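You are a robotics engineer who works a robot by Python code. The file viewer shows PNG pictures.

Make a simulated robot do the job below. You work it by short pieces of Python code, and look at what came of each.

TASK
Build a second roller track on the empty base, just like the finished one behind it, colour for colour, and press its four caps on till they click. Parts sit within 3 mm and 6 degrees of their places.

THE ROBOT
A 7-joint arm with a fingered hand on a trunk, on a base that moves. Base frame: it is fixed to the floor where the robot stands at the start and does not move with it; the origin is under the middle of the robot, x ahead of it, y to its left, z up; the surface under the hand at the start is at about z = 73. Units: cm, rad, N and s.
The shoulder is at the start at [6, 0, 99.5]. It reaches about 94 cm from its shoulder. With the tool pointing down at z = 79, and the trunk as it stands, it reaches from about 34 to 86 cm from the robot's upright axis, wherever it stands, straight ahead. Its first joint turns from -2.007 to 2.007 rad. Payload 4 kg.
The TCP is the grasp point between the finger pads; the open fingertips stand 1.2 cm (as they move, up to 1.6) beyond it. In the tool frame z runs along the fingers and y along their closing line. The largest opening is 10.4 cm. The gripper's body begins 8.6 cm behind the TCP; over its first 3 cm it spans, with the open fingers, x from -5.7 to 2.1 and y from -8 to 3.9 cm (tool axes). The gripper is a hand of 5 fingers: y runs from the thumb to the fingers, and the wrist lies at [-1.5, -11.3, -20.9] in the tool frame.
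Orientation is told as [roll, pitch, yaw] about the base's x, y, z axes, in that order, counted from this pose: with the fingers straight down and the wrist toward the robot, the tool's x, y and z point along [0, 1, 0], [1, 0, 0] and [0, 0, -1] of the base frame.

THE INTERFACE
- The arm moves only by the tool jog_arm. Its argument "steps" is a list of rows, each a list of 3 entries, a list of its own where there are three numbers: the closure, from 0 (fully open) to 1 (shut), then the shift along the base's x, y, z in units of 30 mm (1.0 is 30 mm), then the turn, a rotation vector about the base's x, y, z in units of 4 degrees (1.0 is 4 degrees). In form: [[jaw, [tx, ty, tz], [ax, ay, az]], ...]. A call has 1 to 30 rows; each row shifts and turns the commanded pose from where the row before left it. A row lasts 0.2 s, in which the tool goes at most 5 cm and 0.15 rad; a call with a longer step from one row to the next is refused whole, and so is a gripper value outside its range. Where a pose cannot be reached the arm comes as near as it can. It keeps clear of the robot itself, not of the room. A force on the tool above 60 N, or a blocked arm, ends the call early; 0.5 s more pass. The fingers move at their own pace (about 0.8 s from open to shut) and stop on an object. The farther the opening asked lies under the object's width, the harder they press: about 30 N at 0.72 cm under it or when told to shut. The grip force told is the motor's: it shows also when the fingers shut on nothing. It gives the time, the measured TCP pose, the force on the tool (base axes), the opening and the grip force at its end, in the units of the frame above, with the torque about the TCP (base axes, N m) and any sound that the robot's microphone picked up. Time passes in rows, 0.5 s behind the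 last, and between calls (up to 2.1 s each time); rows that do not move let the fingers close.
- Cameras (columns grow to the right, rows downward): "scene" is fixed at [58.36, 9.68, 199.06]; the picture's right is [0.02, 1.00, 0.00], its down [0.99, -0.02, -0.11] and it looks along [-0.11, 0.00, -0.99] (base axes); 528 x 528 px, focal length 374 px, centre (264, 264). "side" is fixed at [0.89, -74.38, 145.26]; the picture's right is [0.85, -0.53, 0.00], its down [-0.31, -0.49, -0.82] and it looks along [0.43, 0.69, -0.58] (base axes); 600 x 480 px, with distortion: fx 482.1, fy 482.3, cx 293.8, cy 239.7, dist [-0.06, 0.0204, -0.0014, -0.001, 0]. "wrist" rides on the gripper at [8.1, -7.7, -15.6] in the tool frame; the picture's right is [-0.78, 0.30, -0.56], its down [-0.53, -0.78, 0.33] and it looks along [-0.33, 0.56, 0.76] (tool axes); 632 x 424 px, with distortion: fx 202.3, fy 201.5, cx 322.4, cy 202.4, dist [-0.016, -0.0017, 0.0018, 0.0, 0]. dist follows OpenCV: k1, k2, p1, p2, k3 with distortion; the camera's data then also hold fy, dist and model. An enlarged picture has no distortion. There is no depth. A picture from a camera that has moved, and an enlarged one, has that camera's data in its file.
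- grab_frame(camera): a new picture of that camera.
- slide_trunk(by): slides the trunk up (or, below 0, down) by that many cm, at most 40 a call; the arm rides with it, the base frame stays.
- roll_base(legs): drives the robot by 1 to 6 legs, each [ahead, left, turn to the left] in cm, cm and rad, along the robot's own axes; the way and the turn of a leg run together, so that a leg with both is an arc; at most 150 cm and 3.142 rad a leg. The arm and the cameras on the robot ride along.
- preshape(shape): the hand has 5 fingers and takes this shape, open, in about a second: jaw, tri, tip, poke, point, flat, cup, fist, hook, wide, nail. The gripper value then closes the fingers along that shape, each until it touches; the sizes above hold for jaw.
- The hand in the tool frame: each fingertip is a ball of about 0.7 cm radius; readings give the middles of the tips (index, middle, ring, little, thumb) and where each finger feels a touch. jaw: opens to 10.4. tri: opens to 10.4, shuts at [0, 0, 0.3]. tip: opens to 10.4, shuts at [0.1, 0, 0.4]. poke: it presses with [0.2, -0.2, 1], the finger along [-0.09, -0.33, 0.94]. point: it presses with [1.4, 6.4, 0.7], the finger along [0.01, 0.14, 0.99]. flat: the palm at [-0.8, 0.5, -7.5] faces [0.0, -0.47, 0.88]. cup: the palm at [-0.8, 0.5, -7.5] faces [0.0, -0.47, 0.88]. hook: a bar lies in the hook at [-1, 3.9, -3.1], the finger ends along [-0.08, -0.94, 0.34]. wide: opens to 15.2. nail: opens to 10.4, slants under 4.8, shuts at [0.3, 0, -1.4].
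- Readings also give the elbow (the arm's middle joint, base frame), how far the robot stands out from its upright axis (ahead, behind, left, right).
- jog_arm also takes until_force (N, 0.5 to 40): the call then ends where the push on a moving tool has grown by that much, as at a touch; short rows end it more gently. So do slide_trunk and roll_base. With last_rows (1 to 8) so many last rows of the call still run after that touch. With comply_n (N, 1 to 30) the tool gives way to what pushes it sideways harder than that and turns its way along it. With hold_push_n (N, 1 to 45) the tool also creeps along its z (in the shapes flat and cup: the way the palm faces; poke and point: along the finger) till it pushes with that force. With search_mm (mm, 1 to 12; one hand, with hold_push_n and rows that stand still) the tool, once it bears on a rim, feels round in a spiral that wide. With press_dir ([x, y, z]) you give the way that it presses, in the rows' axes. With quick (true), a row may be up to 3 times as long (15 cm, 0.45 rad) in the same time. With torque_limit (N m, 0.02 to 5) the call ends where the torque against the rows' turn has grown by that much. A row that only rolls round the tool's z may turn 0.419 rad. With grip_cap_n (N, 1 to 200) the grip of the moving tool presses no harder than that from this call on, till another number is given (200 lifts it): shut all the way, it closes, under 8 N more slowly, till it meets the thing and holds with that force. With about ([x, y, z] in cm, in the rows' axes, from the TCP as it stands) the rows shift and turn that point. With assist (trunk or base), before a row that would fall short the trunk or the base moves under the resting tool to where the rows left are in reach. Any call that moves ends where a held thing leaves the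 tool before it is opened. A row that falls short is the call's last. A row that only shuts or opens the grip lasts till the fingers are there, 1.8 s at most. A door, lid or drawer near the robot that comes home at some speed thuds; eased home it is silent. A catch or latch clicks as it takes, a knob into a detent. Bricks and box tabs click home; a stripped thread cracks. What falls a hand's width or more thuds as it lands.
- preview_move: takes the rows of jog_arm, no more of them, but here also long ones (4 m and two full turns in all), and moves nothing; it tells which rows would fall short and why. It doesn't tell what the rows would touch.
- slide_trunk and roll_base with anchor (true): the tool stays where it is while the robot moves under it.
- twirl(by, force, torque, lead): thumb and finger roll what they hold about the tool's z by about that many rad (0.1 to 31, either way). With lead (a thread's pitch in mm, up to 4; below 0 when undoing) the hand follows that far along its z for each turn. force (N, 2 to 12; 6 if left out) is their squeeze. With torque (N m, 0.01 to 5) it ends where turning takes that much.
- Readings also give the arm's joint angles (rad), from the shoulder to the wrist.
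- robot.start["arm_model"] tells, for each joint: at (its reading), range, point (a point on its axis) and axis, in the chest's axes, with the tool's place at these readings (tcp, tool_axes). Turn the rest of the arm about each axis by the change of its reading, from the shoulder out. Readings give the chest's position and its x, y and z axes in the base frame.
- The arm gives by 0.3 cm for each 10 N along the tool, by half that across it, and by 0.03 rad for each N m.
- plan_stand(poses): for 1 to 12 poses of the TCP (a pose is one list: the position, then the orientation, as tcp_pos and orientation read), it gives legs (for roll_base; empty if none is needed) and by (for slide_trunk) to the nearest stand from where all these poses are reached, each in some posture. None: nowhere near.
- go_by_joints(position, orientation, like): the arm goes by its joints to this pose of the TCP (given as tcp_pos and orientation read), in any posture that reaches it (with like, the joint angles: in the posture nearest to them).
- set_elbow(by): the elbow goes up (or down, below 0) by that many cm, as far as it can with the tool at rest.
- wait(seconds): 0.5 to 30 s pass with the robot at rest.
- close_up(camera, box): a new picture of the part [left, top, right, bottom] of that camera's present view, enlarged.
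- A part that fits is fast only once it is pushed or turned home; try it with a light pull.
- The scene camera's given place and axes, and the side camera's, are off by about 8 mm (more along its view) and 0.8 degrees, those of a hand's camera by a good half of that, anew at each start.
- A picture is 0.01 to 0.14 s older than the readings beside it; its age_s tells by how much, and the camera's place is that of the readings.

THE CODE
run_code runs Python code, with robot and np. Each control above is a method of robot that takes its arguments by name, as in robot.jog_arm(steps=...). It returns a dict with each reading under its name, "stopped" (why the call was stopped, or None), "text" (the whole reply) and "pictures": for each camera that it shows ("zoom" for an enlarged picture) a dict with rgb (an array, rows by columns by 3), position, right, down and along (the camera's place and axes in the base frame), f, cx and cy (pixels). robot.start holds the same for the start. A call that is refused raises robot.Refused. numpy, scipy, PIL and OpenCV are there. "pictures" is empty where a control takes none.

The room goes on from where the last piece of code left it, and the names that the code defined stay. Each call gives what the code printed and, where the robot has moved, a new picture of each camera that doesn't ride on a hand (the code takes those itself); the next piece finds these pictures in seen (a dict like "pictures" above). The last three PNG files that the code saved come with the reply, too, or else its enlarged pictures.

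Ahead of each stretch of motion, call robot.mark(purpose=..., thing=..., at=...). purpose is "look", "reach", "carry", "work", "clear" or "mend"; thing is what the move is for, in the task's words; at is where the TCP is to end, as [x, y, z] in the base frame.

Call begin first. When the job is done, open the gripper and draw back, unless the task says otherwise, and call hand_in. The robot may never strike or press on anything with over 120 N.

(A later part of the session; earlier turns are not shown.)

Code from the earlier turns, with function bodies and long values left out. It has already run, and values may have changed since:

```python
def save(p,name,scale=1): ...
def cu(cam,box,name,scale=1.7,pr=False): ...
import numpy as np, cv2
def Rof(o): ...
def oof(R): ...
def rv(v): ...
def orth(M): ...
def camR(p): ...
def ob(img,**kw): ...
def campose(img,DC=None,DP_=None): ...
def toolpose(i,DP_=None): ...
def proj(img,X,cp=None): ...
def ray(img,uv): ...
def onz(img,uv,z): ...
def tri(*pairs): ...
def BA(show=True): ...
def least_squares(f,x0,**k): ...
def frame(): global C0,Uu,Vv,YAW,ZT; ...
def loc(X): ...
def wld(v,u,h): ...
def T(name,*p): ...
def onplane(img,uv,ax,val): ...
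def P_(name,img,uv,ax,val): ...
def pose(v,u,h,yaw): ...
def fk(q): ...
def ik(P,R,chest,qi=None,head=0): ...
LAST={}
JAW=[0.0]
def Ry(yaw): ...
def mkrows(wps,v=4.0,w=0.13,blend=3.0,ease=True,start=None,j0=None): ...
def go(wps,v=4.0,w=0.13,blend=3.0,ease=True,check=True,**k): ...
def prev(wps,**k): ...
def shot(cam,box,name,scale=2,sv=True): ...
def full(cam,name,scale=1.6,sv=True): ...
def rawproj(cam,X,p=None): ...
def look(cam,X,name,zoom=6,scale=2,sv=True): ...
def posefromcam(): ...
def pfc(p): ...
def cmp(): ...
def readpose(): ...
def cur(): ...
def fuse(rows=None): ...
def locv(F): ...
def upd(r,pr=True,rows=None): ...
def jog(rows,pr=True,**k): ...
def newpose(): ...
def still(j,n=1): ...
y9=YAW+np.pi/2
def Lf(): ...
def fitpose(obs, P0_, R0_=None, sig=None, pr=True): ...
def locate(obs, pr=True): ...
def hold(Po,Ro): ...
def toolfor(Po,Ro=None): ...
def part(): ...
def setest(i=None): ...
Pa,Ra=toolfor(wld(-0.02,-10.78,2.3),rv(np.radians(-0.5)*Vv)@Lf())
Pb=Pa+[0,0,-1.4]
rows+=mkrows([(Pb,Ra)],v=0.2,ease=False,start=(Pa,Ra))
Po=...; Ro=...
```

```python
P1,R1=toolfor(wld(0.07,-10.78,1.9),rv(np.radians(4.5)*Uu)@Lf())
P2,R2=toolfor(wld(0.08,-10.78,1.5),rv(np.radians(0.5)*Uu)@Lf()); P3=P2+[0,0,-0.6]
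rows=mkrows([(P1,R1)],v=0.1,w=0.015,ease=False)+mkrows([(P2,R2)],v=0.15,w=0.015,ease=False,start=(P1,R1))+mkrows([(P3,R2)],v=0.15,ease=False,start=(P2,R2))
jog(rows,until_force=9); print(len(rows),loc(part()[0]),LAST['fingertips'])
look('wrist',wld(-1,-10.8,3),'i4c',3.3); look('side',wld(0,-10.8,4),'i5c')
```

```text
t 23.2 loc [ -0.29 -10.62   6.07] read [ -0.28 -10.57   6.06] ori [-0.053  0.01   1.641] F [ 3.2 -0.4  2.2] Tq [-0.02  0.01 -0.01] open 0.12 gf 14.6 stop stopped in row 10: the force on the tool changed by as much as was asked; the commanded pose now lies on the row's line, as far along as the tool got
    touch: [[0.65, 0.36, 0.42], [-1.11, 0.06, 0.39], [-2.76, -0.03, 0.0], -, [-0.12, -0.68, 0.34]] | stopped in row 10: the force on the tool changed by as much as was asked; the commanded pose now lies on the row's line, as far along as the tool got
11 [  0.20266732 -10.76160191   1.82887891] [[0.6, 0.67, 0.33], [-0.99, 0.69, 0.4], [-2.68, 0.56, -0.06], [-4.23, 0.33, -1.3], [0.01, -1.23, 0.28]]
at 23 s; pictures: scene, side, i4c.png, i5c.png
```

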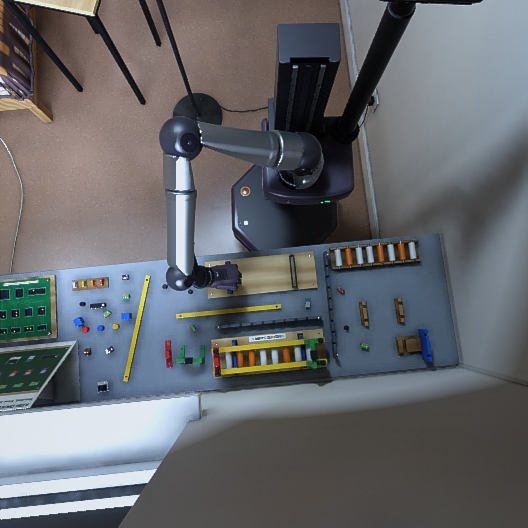

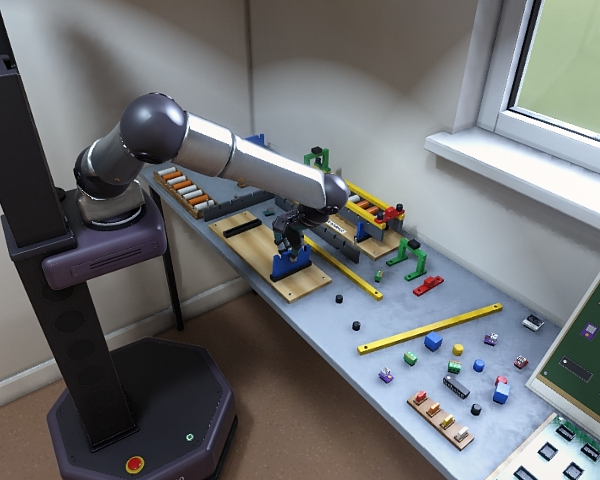

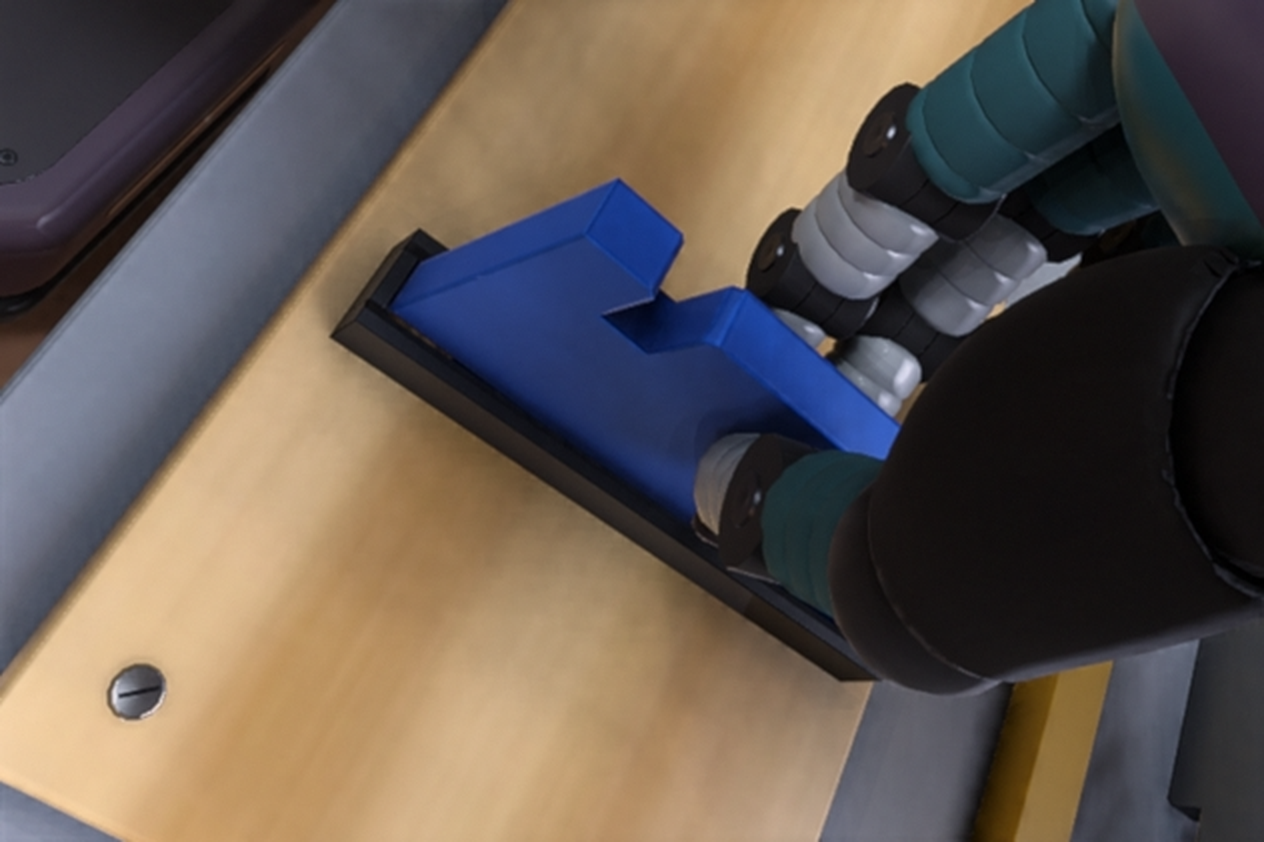

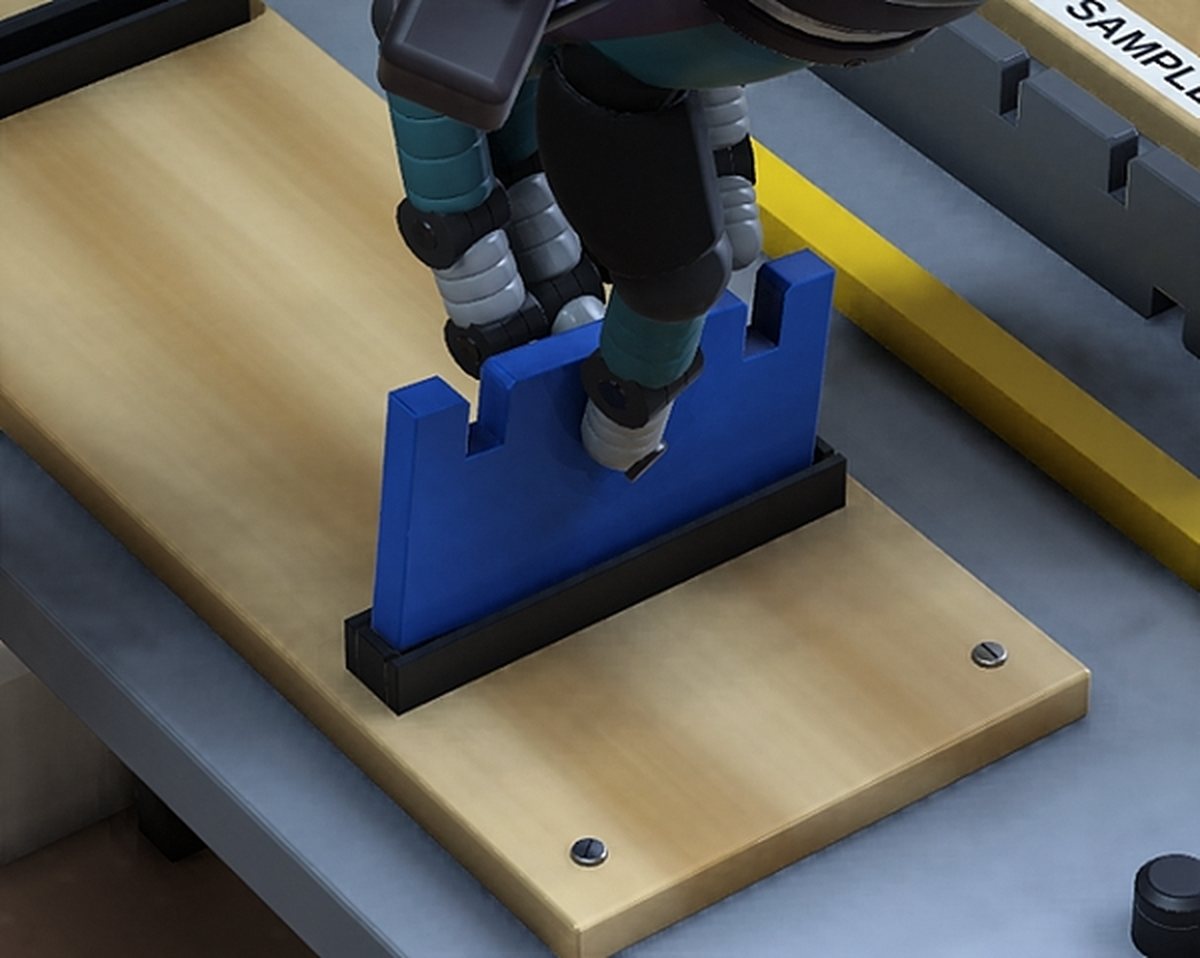

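```python
locate([('i4c','b_nr',(137,691)),('i4c','kRa',(330,336)),('i4c','kRb',(840,681))])
P,R=cur()
def dl(v,u,h): return v*Vv+u*Uu+np.array([0,0,h])
def lin(d,n,j=None,a=(0,0,0)): return [[JAW[0] if j is None else j,(np.array(d)/n/3).tolist(),(np.array(a)/n/np.radians(4)).tolist()] for _ in range(n)]
jog(lin(dl(0.38,-0.03,0.1),3)+still(1.0,2))
look('wrist',wld(-5,-10.8,2),'i8d',8); look('side',wld(0,-10.8,4),'i5d')
```

```text
hand [ -0.32 -10.55   6.03] moved [-0.03  0.07 -0.04] [0.0001 0.0001 0.0001] res [ 1. -1. -0.  1. -0. -1.]
t 24.3 loc [  0.04 -10.61   6.12] read [  0.05 -10.73   6.07] ori [-0.051  0.011  1.642] F [-1.9  0.   0.3] Tq [0.03 0.07 0.02] open 0.12 gf 14.8 stop None
    mean force: [-1.6, 0.11, 0.09] | touch: [[0.65, 0.29, 0.36], [-0.99, 0.09, 0.42], [-2.71, 0.04, 0.01], -, [0.05, -0.69, 0.28]]
at 24 s; pictures: scene, side, i8d.png, i5d.png
```

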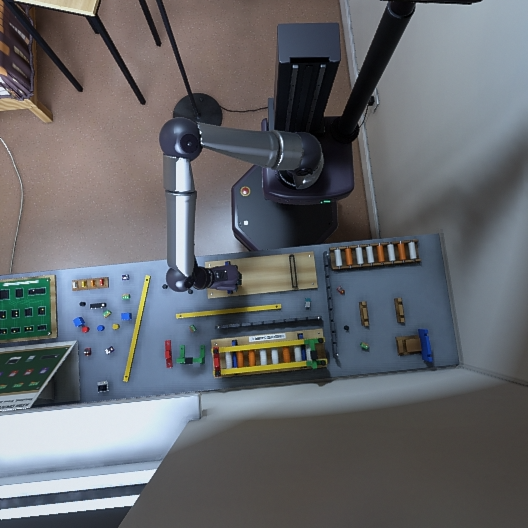

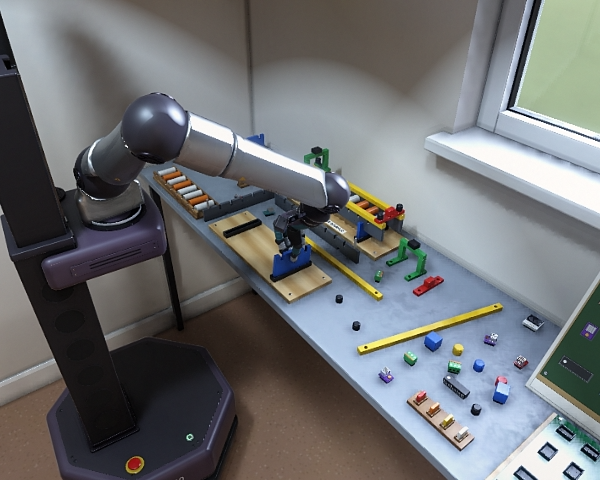

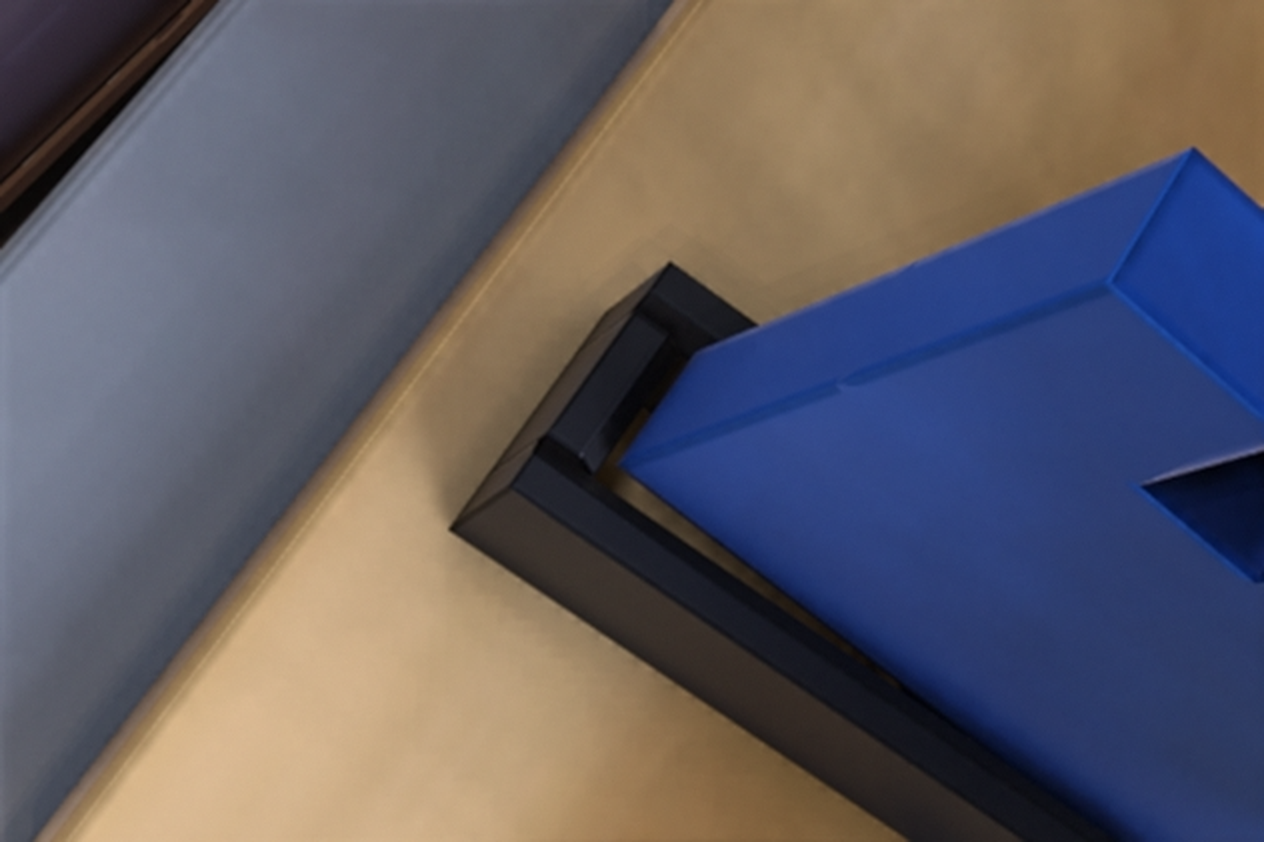

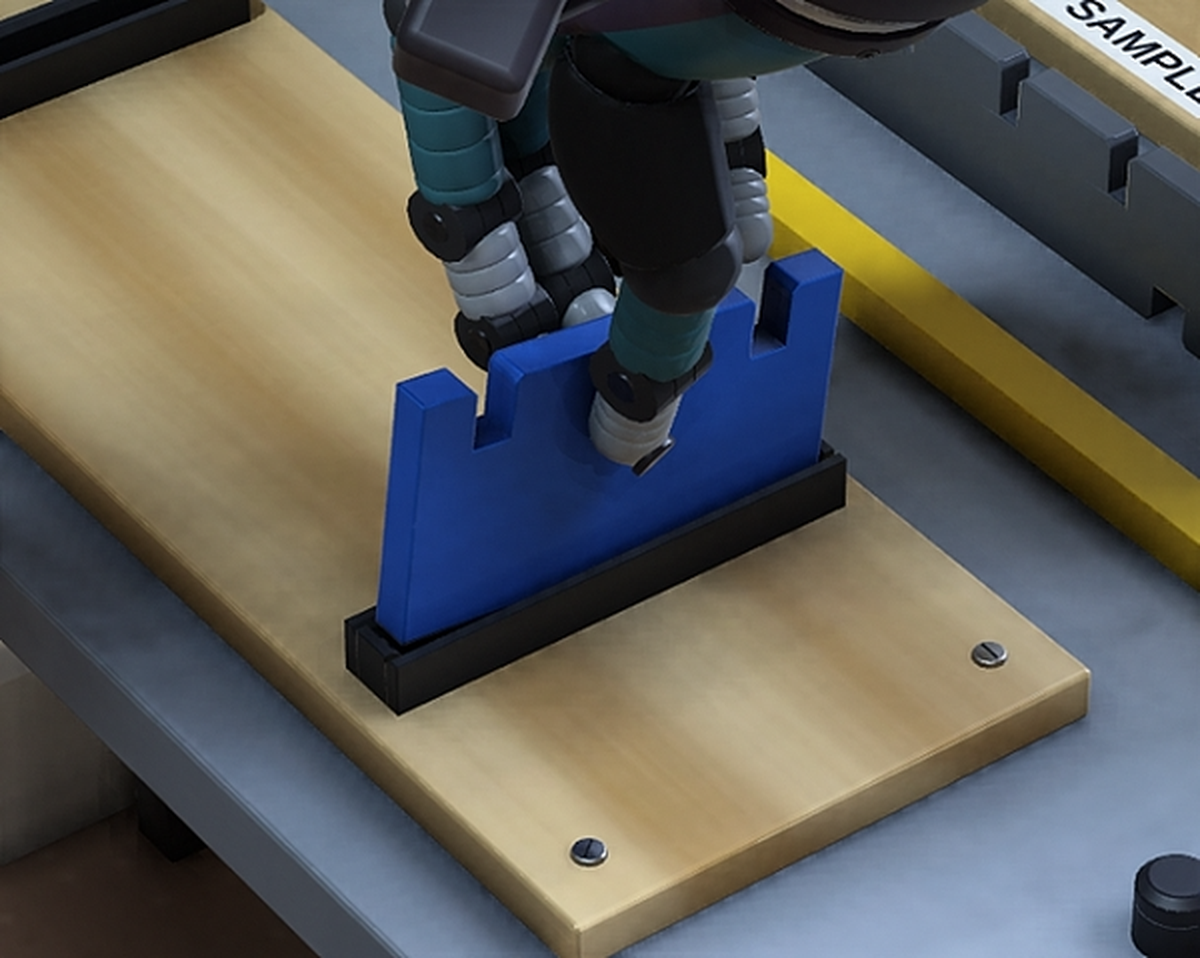

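```python
jog(lin(dl(-0.03,-0.04,-0.36),3)+lin(dl(-0.42,0,-0.48),4)+lin(dl(0,0,-0.25),2),until_force=9)
look('wrist',wld(-1,-10.8,3),'i4e',3.3); look('side',wld(0,-10.8,4),'i5e')
```

```text
(off the commanded pose by [0.11 0.02 0.31] [-0.001 -0.004  0.002] )
t 26.6 loc [ -0.3  -10.64   5.34] read [ -0.39 -10.67   5.31] ori [-0.055  0.012  1.644] F [-1.6  0.7  8.3] Tq [-0.04 -0.1   0.05] open 0.16 gf 15.2 stop None
    touch: [[0.68, 0.33, 0.39], [-1.02, 0.06, 0.43], [-2.71, -0.04, 0.01], [-4.28, -0.07, -1.05], [0.02, -0.76, 0.23]]
at 27 s; pictures: scene, side, i4e.png, i5e.png
```

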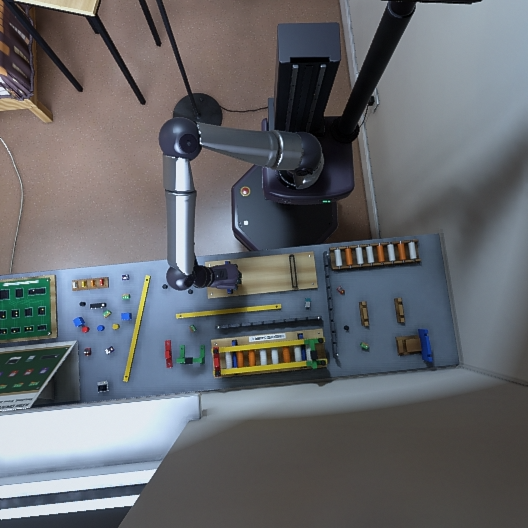

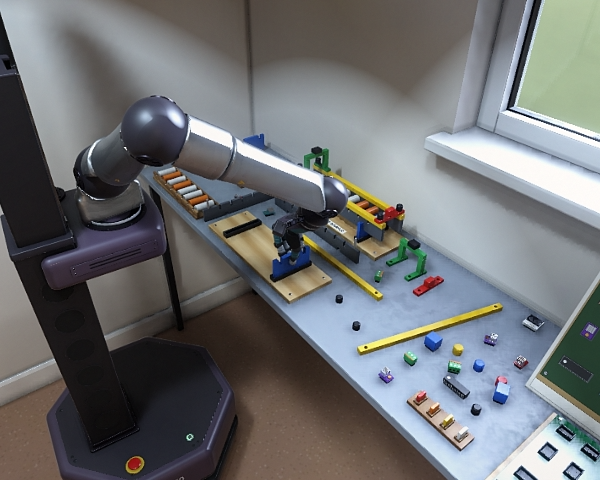

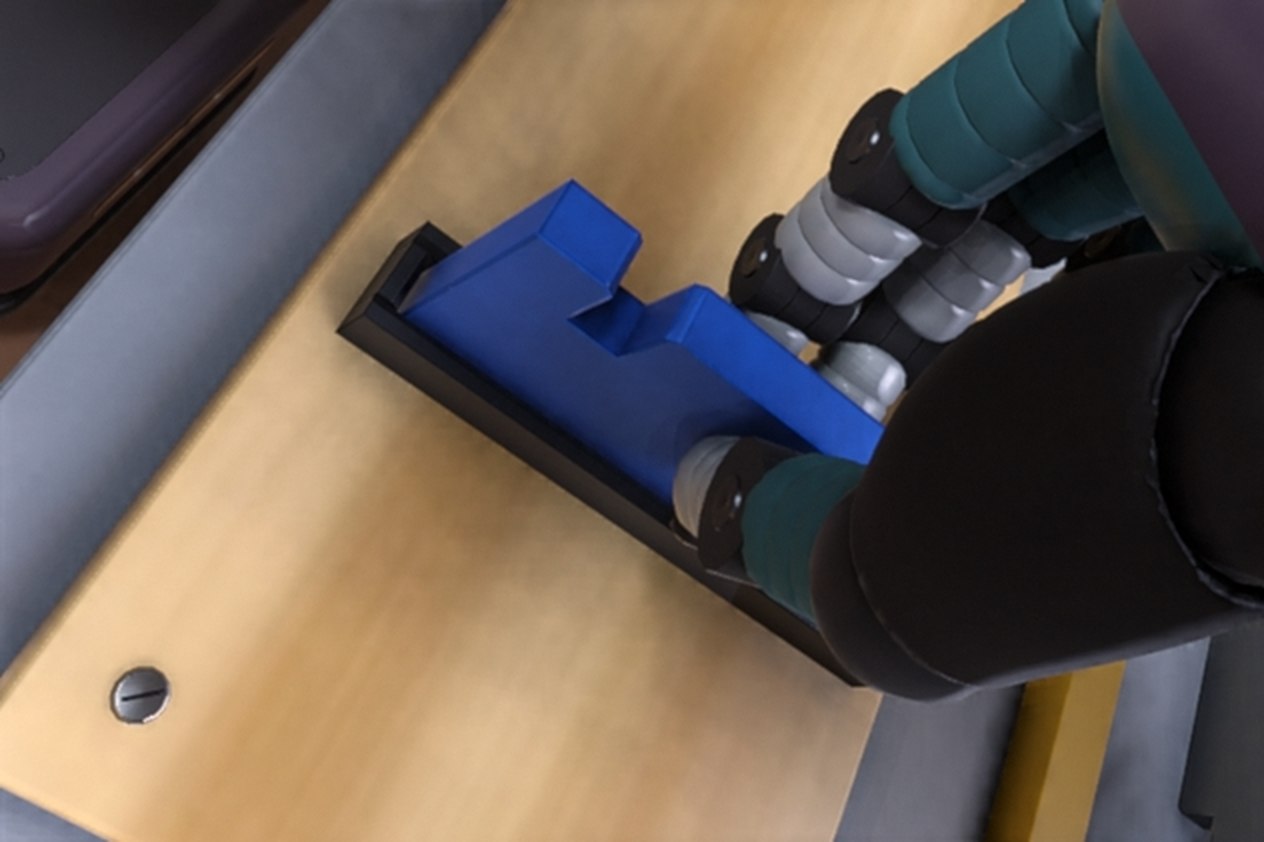

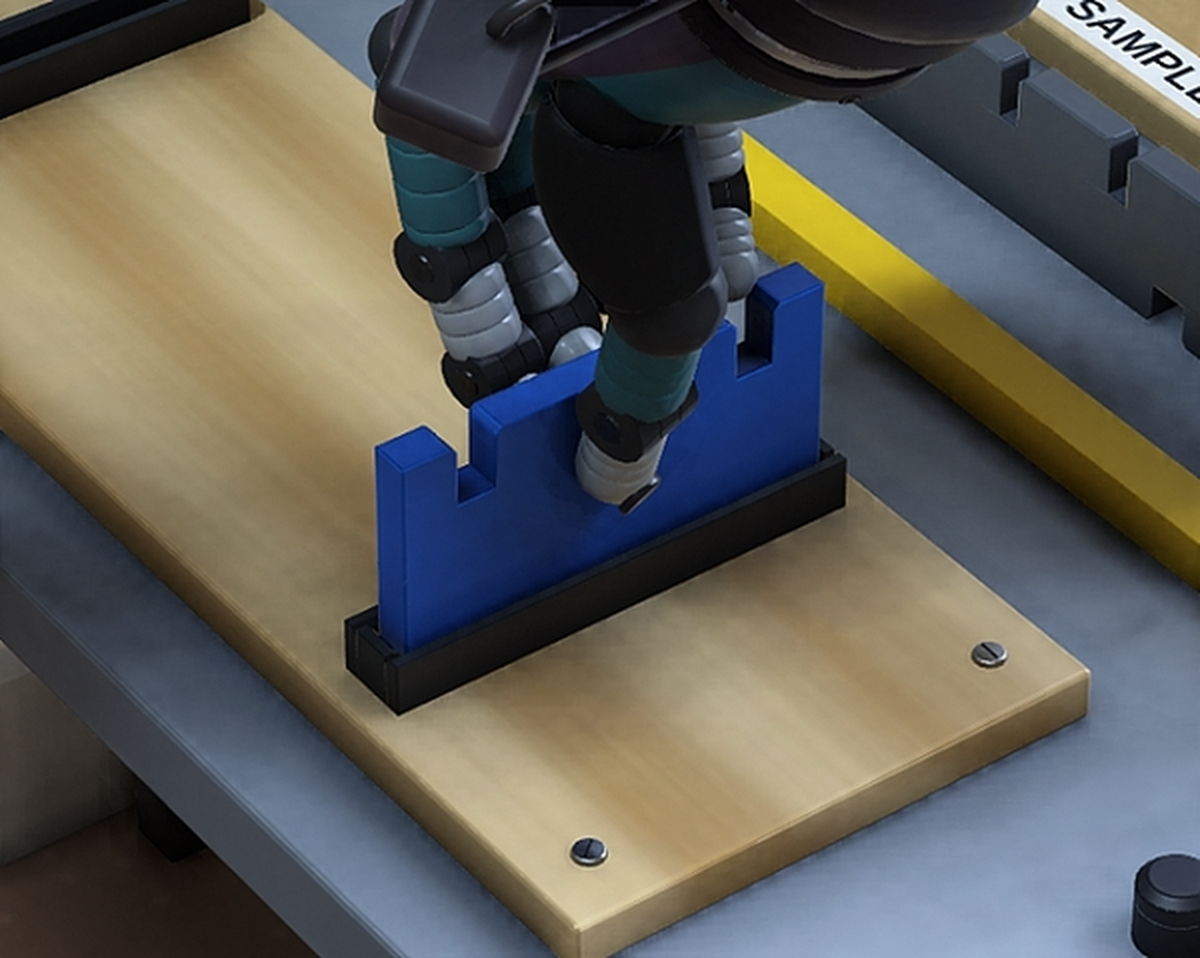

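```python
locate([('i4e','b_nr',(140,695)),('i4e','kRa',(336,332)),('i4e','kRb',(854,686))])
Po,Ro=fitpose([('i4e',(-5,-.45,5.4),(540,233)),('i4e',(-5,.45,5.4),(572,180)),
 ('i5e',(-5,-.45,5.4),(403,472)),('i5e',(-5,.45,5.4),(375,448)),('i5e',(5,-.45,5.4),(823,285)),('i5e',(5,.45,5.4),(795,263))],wld(0,-10.8,1.2))
robot.mark(purpose='clear',thing='first blue support',at=wld(0,-10.6,10).tolist())
r=upd(robot.preshape(shape='tri')); JAW[0]=0.0; print(r['fingertips'])
g=wld(27.8,50.62,4.8)
wps=[(wld(-0.3,-10.6,10.5),None,0.0),(wld(8,22,13),Ry(y9),0.4),(wld(27.8,50.62,12.5),Ry(y9),0.68),(wld(27.8,50.62,8.0),Ry(y9),0.68)]
r=prev(wps,blend=[2,10,3]); look('side',wld(0,-10.8,6),'j1',4)
```

```text
hand [ -0.4  -10.59   5.27] moved [-0.1   0.04 -0.07] [ 0.      0.0003 -0.0003] res [ 0. -0. -0. -0. -1.  0.]
part at [  0.11 -10.84   1.11] tilt deg (about v,u,z) [-0.99  0.21  0.2 ] sd [0.06 0.29 0.07] [3.01 0.5  0.37]
  res [-1.  1.  1.  0. -1. -1. -1.  0.  0. -0. -0.  0.]
t 27.5 loc [ -0.36 -10.77   5.06] read [ -0.42 -10.79   5.06] ori [-0.05   0.013  1.644] F [-0.2 -0.4 -0.4] Tq [ 0.02 -0.    0.02] open 9.83 gf 0.1 stop None
[[0.78, 4.91, 0.65], [-0.89, 5.58, 0.54], [-2.44, -0.67, -5.32], [-3.64, -0.91, -5.94], [-0.04, -5.54, 0.28]]
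22 rows
every row is in reach
fingertips at the last pose, as now bent (base frame): [[69.0, 67.6, 80.3], [70.6, 68.4, 80.4], [72.7, 62.2, 86.2], [73.8, 62.1, 86.8], [70.5, 57.3, 80.6]]
at 28 s; pictures: scene, side, j1.png
```

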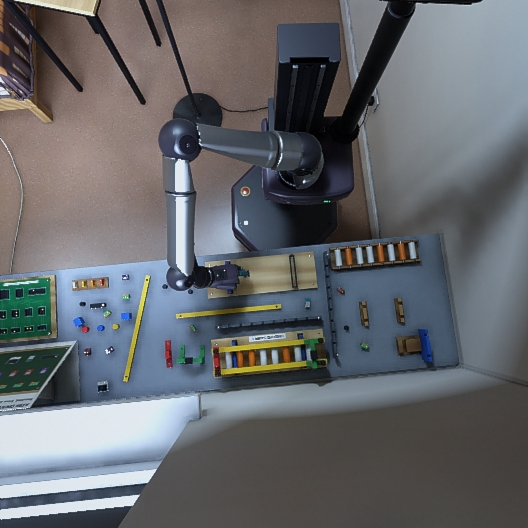

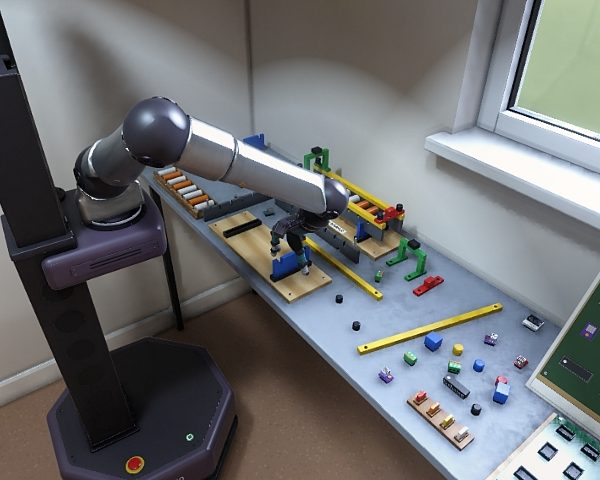

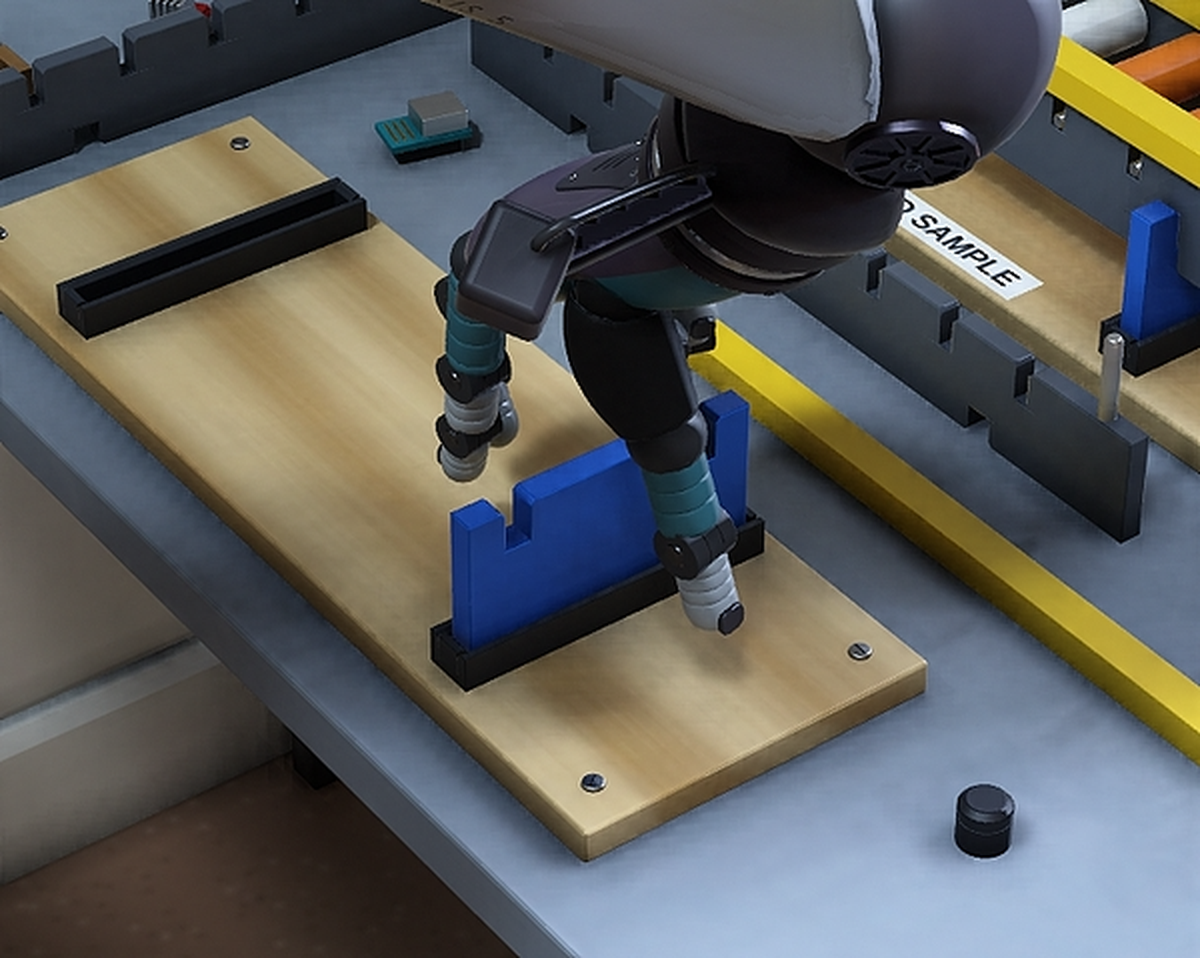

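```python
g=wld(28.0,50.62,4.75)
robot.mark(purpose='reach',thing='second blue support',at=g.tolist())
wps=[(wld(-0.3,-10.6,10.5),None,0.0),(wld(8,22,13),Ry(y9),0.4),(wld(28.0,50.62,12.5),Ry(y9),0.68),(g,Ry(y9),0.68)]
go(wps,blend=[2,10,3.5]); print(LAST['fingertips'])
shot('wrist',[240,170,360,290],'j2'); look('side',wld(28,50.6,7),'j3')
```

```text
t 33.4 loc [27.88 50.7   4.66] read [27.81 50.73  4.67] ori [-0.004 -0.     1.571] F [ 0.3 -0.1 -0.2] Tq [-0.01 -0.02  0.  ] open 3.32 gf 0.0 stop None
[[0.9, 2.34, 0.44], [-0.93, 2.38, 0.37], [-2.5, -0.7, -5.44], [-3.62, -0.85, -6.22], [0.03, -2.52, 0.23]]
at 33 s; pictures: scene, side, j2.png, j3.png
```

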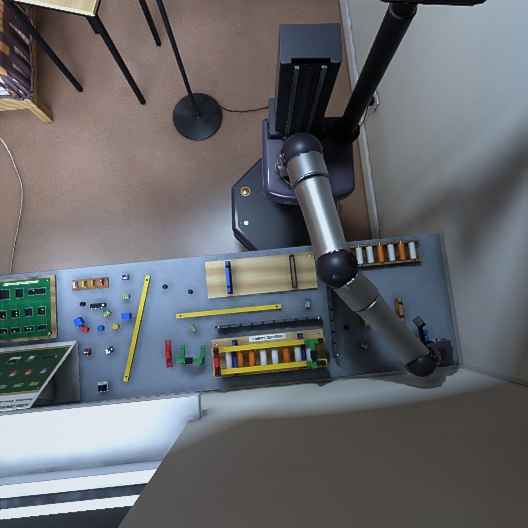

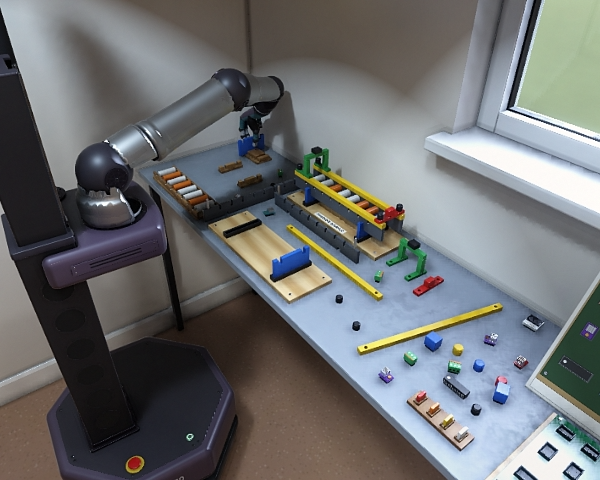

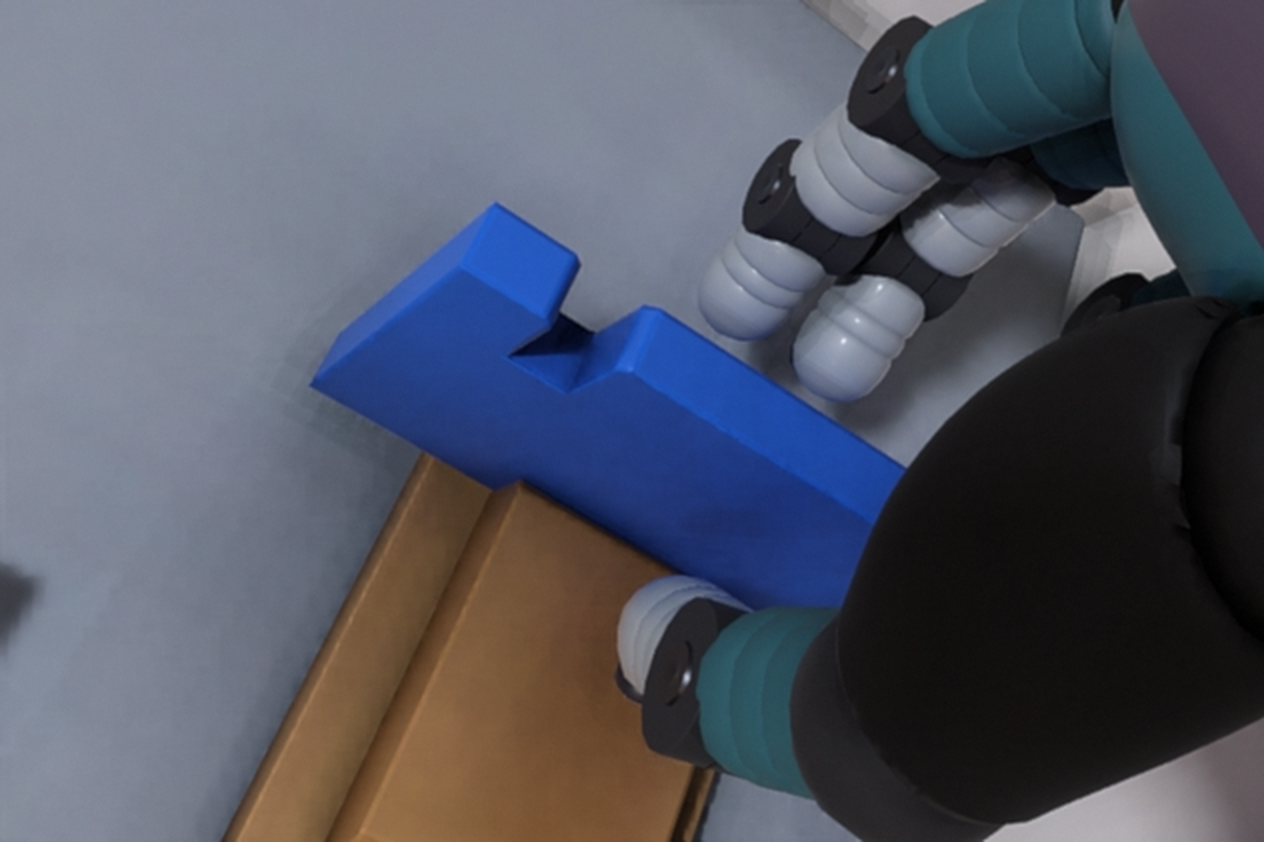

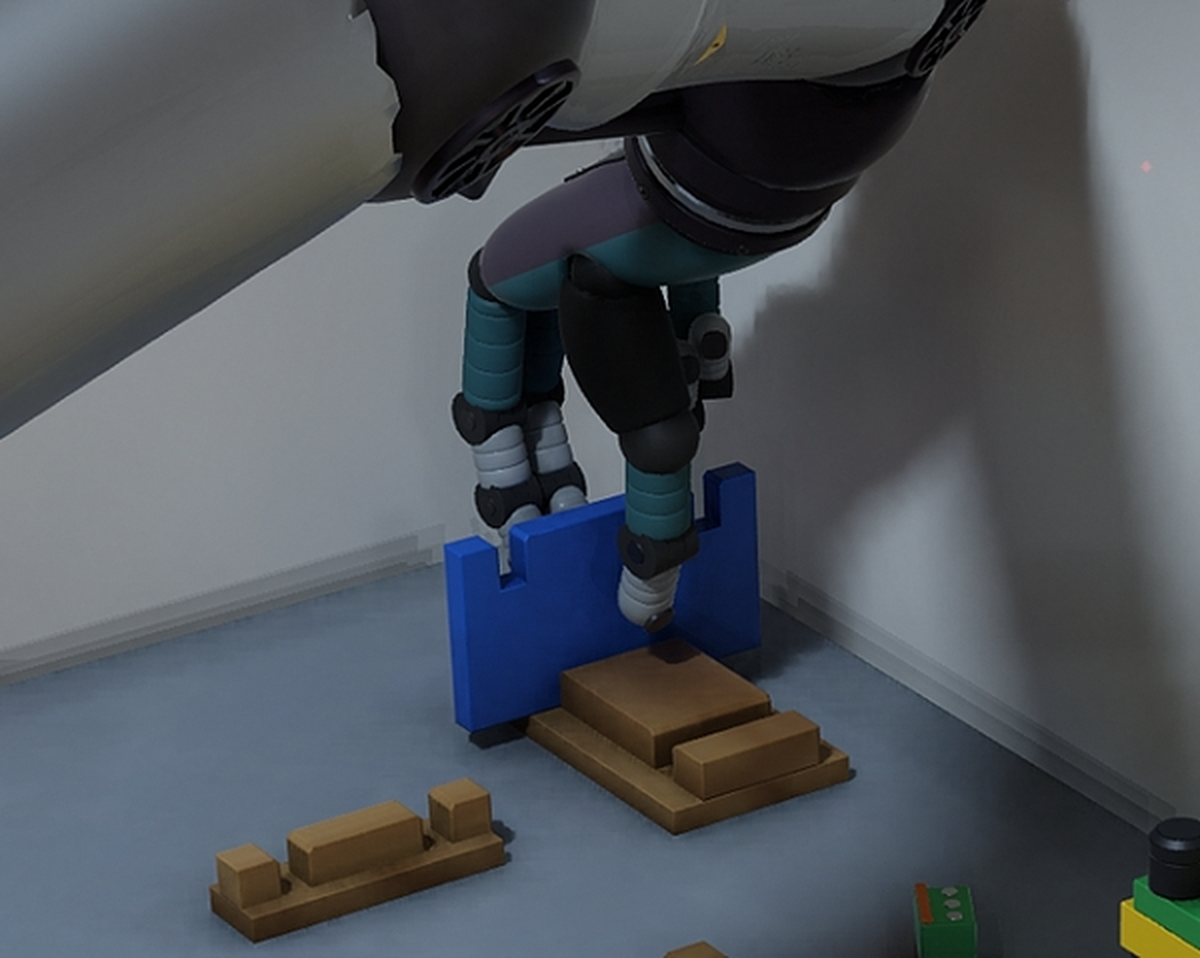

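```python
locate([('j2','S2a',(460,268)),('j2','S2b',(496,202)),('j2','S2c',(310,385)),('j3','Tr5',(643,189)),('j3','Tr6',(742,250))])
jog(still(1.0,1),grip_cap_n=25); print(LAST['fingertips'])
assert 0.0<LAST['opening']<1.2 and LAST['finger_force']>8
P,R=cur(); hold(wld(28.02,50.62,0.83),Lf())
Pt,Rt=toolfor(wld(0.05,10.8,3.2))
robot.mark(purpose='carry',thing='second blue support',at=(Pt-[0,0,2.0]).tolist())
go([(P+[0,0,8],R),(wld(3,20,13),Rt),(Pt+[0,0,3],Rt),(Pt,Rt)],v=3.5,blend=[3,6,2]); print(LAST['fingertips'])
look('wrist',wld(-1,10.8,4),'k1',3.3); look('side',wld(0,10.8,4),'k2'); look('scene',wld(0,10.8,6),'k3')
```

```text
hand [27.95 50.82  4.68] moved [0.06 0.12 0.02] [ 0.0001 -0.0003 -0.0002] res [-0. -3. -1.  3.  3. -0. -1.  3.  2. -2.]
t 35.1 loc [27.92 50.8   4.68] read [27.81 50.75  4.71] ori [-0.003 -0.     1.571] F [-0.1  0.1  0.7] Tq [ 0.02  0.03 -0.01] open 0.01 gf 25.1 stop None
    mean force: [0.24, 0.17, 0.06] | touch: [[0.98, 0.21, 0.55], [-0.88, 0.21, 0.45], -, -, [-0.02, -0.8, 0.32]]
[[0.94, 0.6, 0.51], [-0.92, 0.71, 0.33], [-2.5, -0.76, -5.71], [-3.62, -0.84, -6.47], [-0.02, -1.19, 0.29]]
in tool [-0.09 -0.18  3.85]
t 40.4 loc [ 0.07 10.92  7.05] read [ 0.03 10.85  7.07] ori [-0.003 -0.     1.57 ] F [ 0.4  0.7 -1. ] Tq [-0.02  0.03  0.  ] open 0.0 gf 25.1 stop None
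    touch: [[0.77, -0.12, 0.42], [-0.9, 0.44, 0.4], -, -, [-0.14, -0.7, 0.36]]
[[0.93, 0.28, 0.41], [-0.75, 0.82, 0.46], [-2.59, -0.46, -6.54], [-3.76, -0.57, -7.1], [-0.31, -1.04, 0.32]]
at 40 s; pictures: scene, side, k1.png, k2.png, k3.png
```

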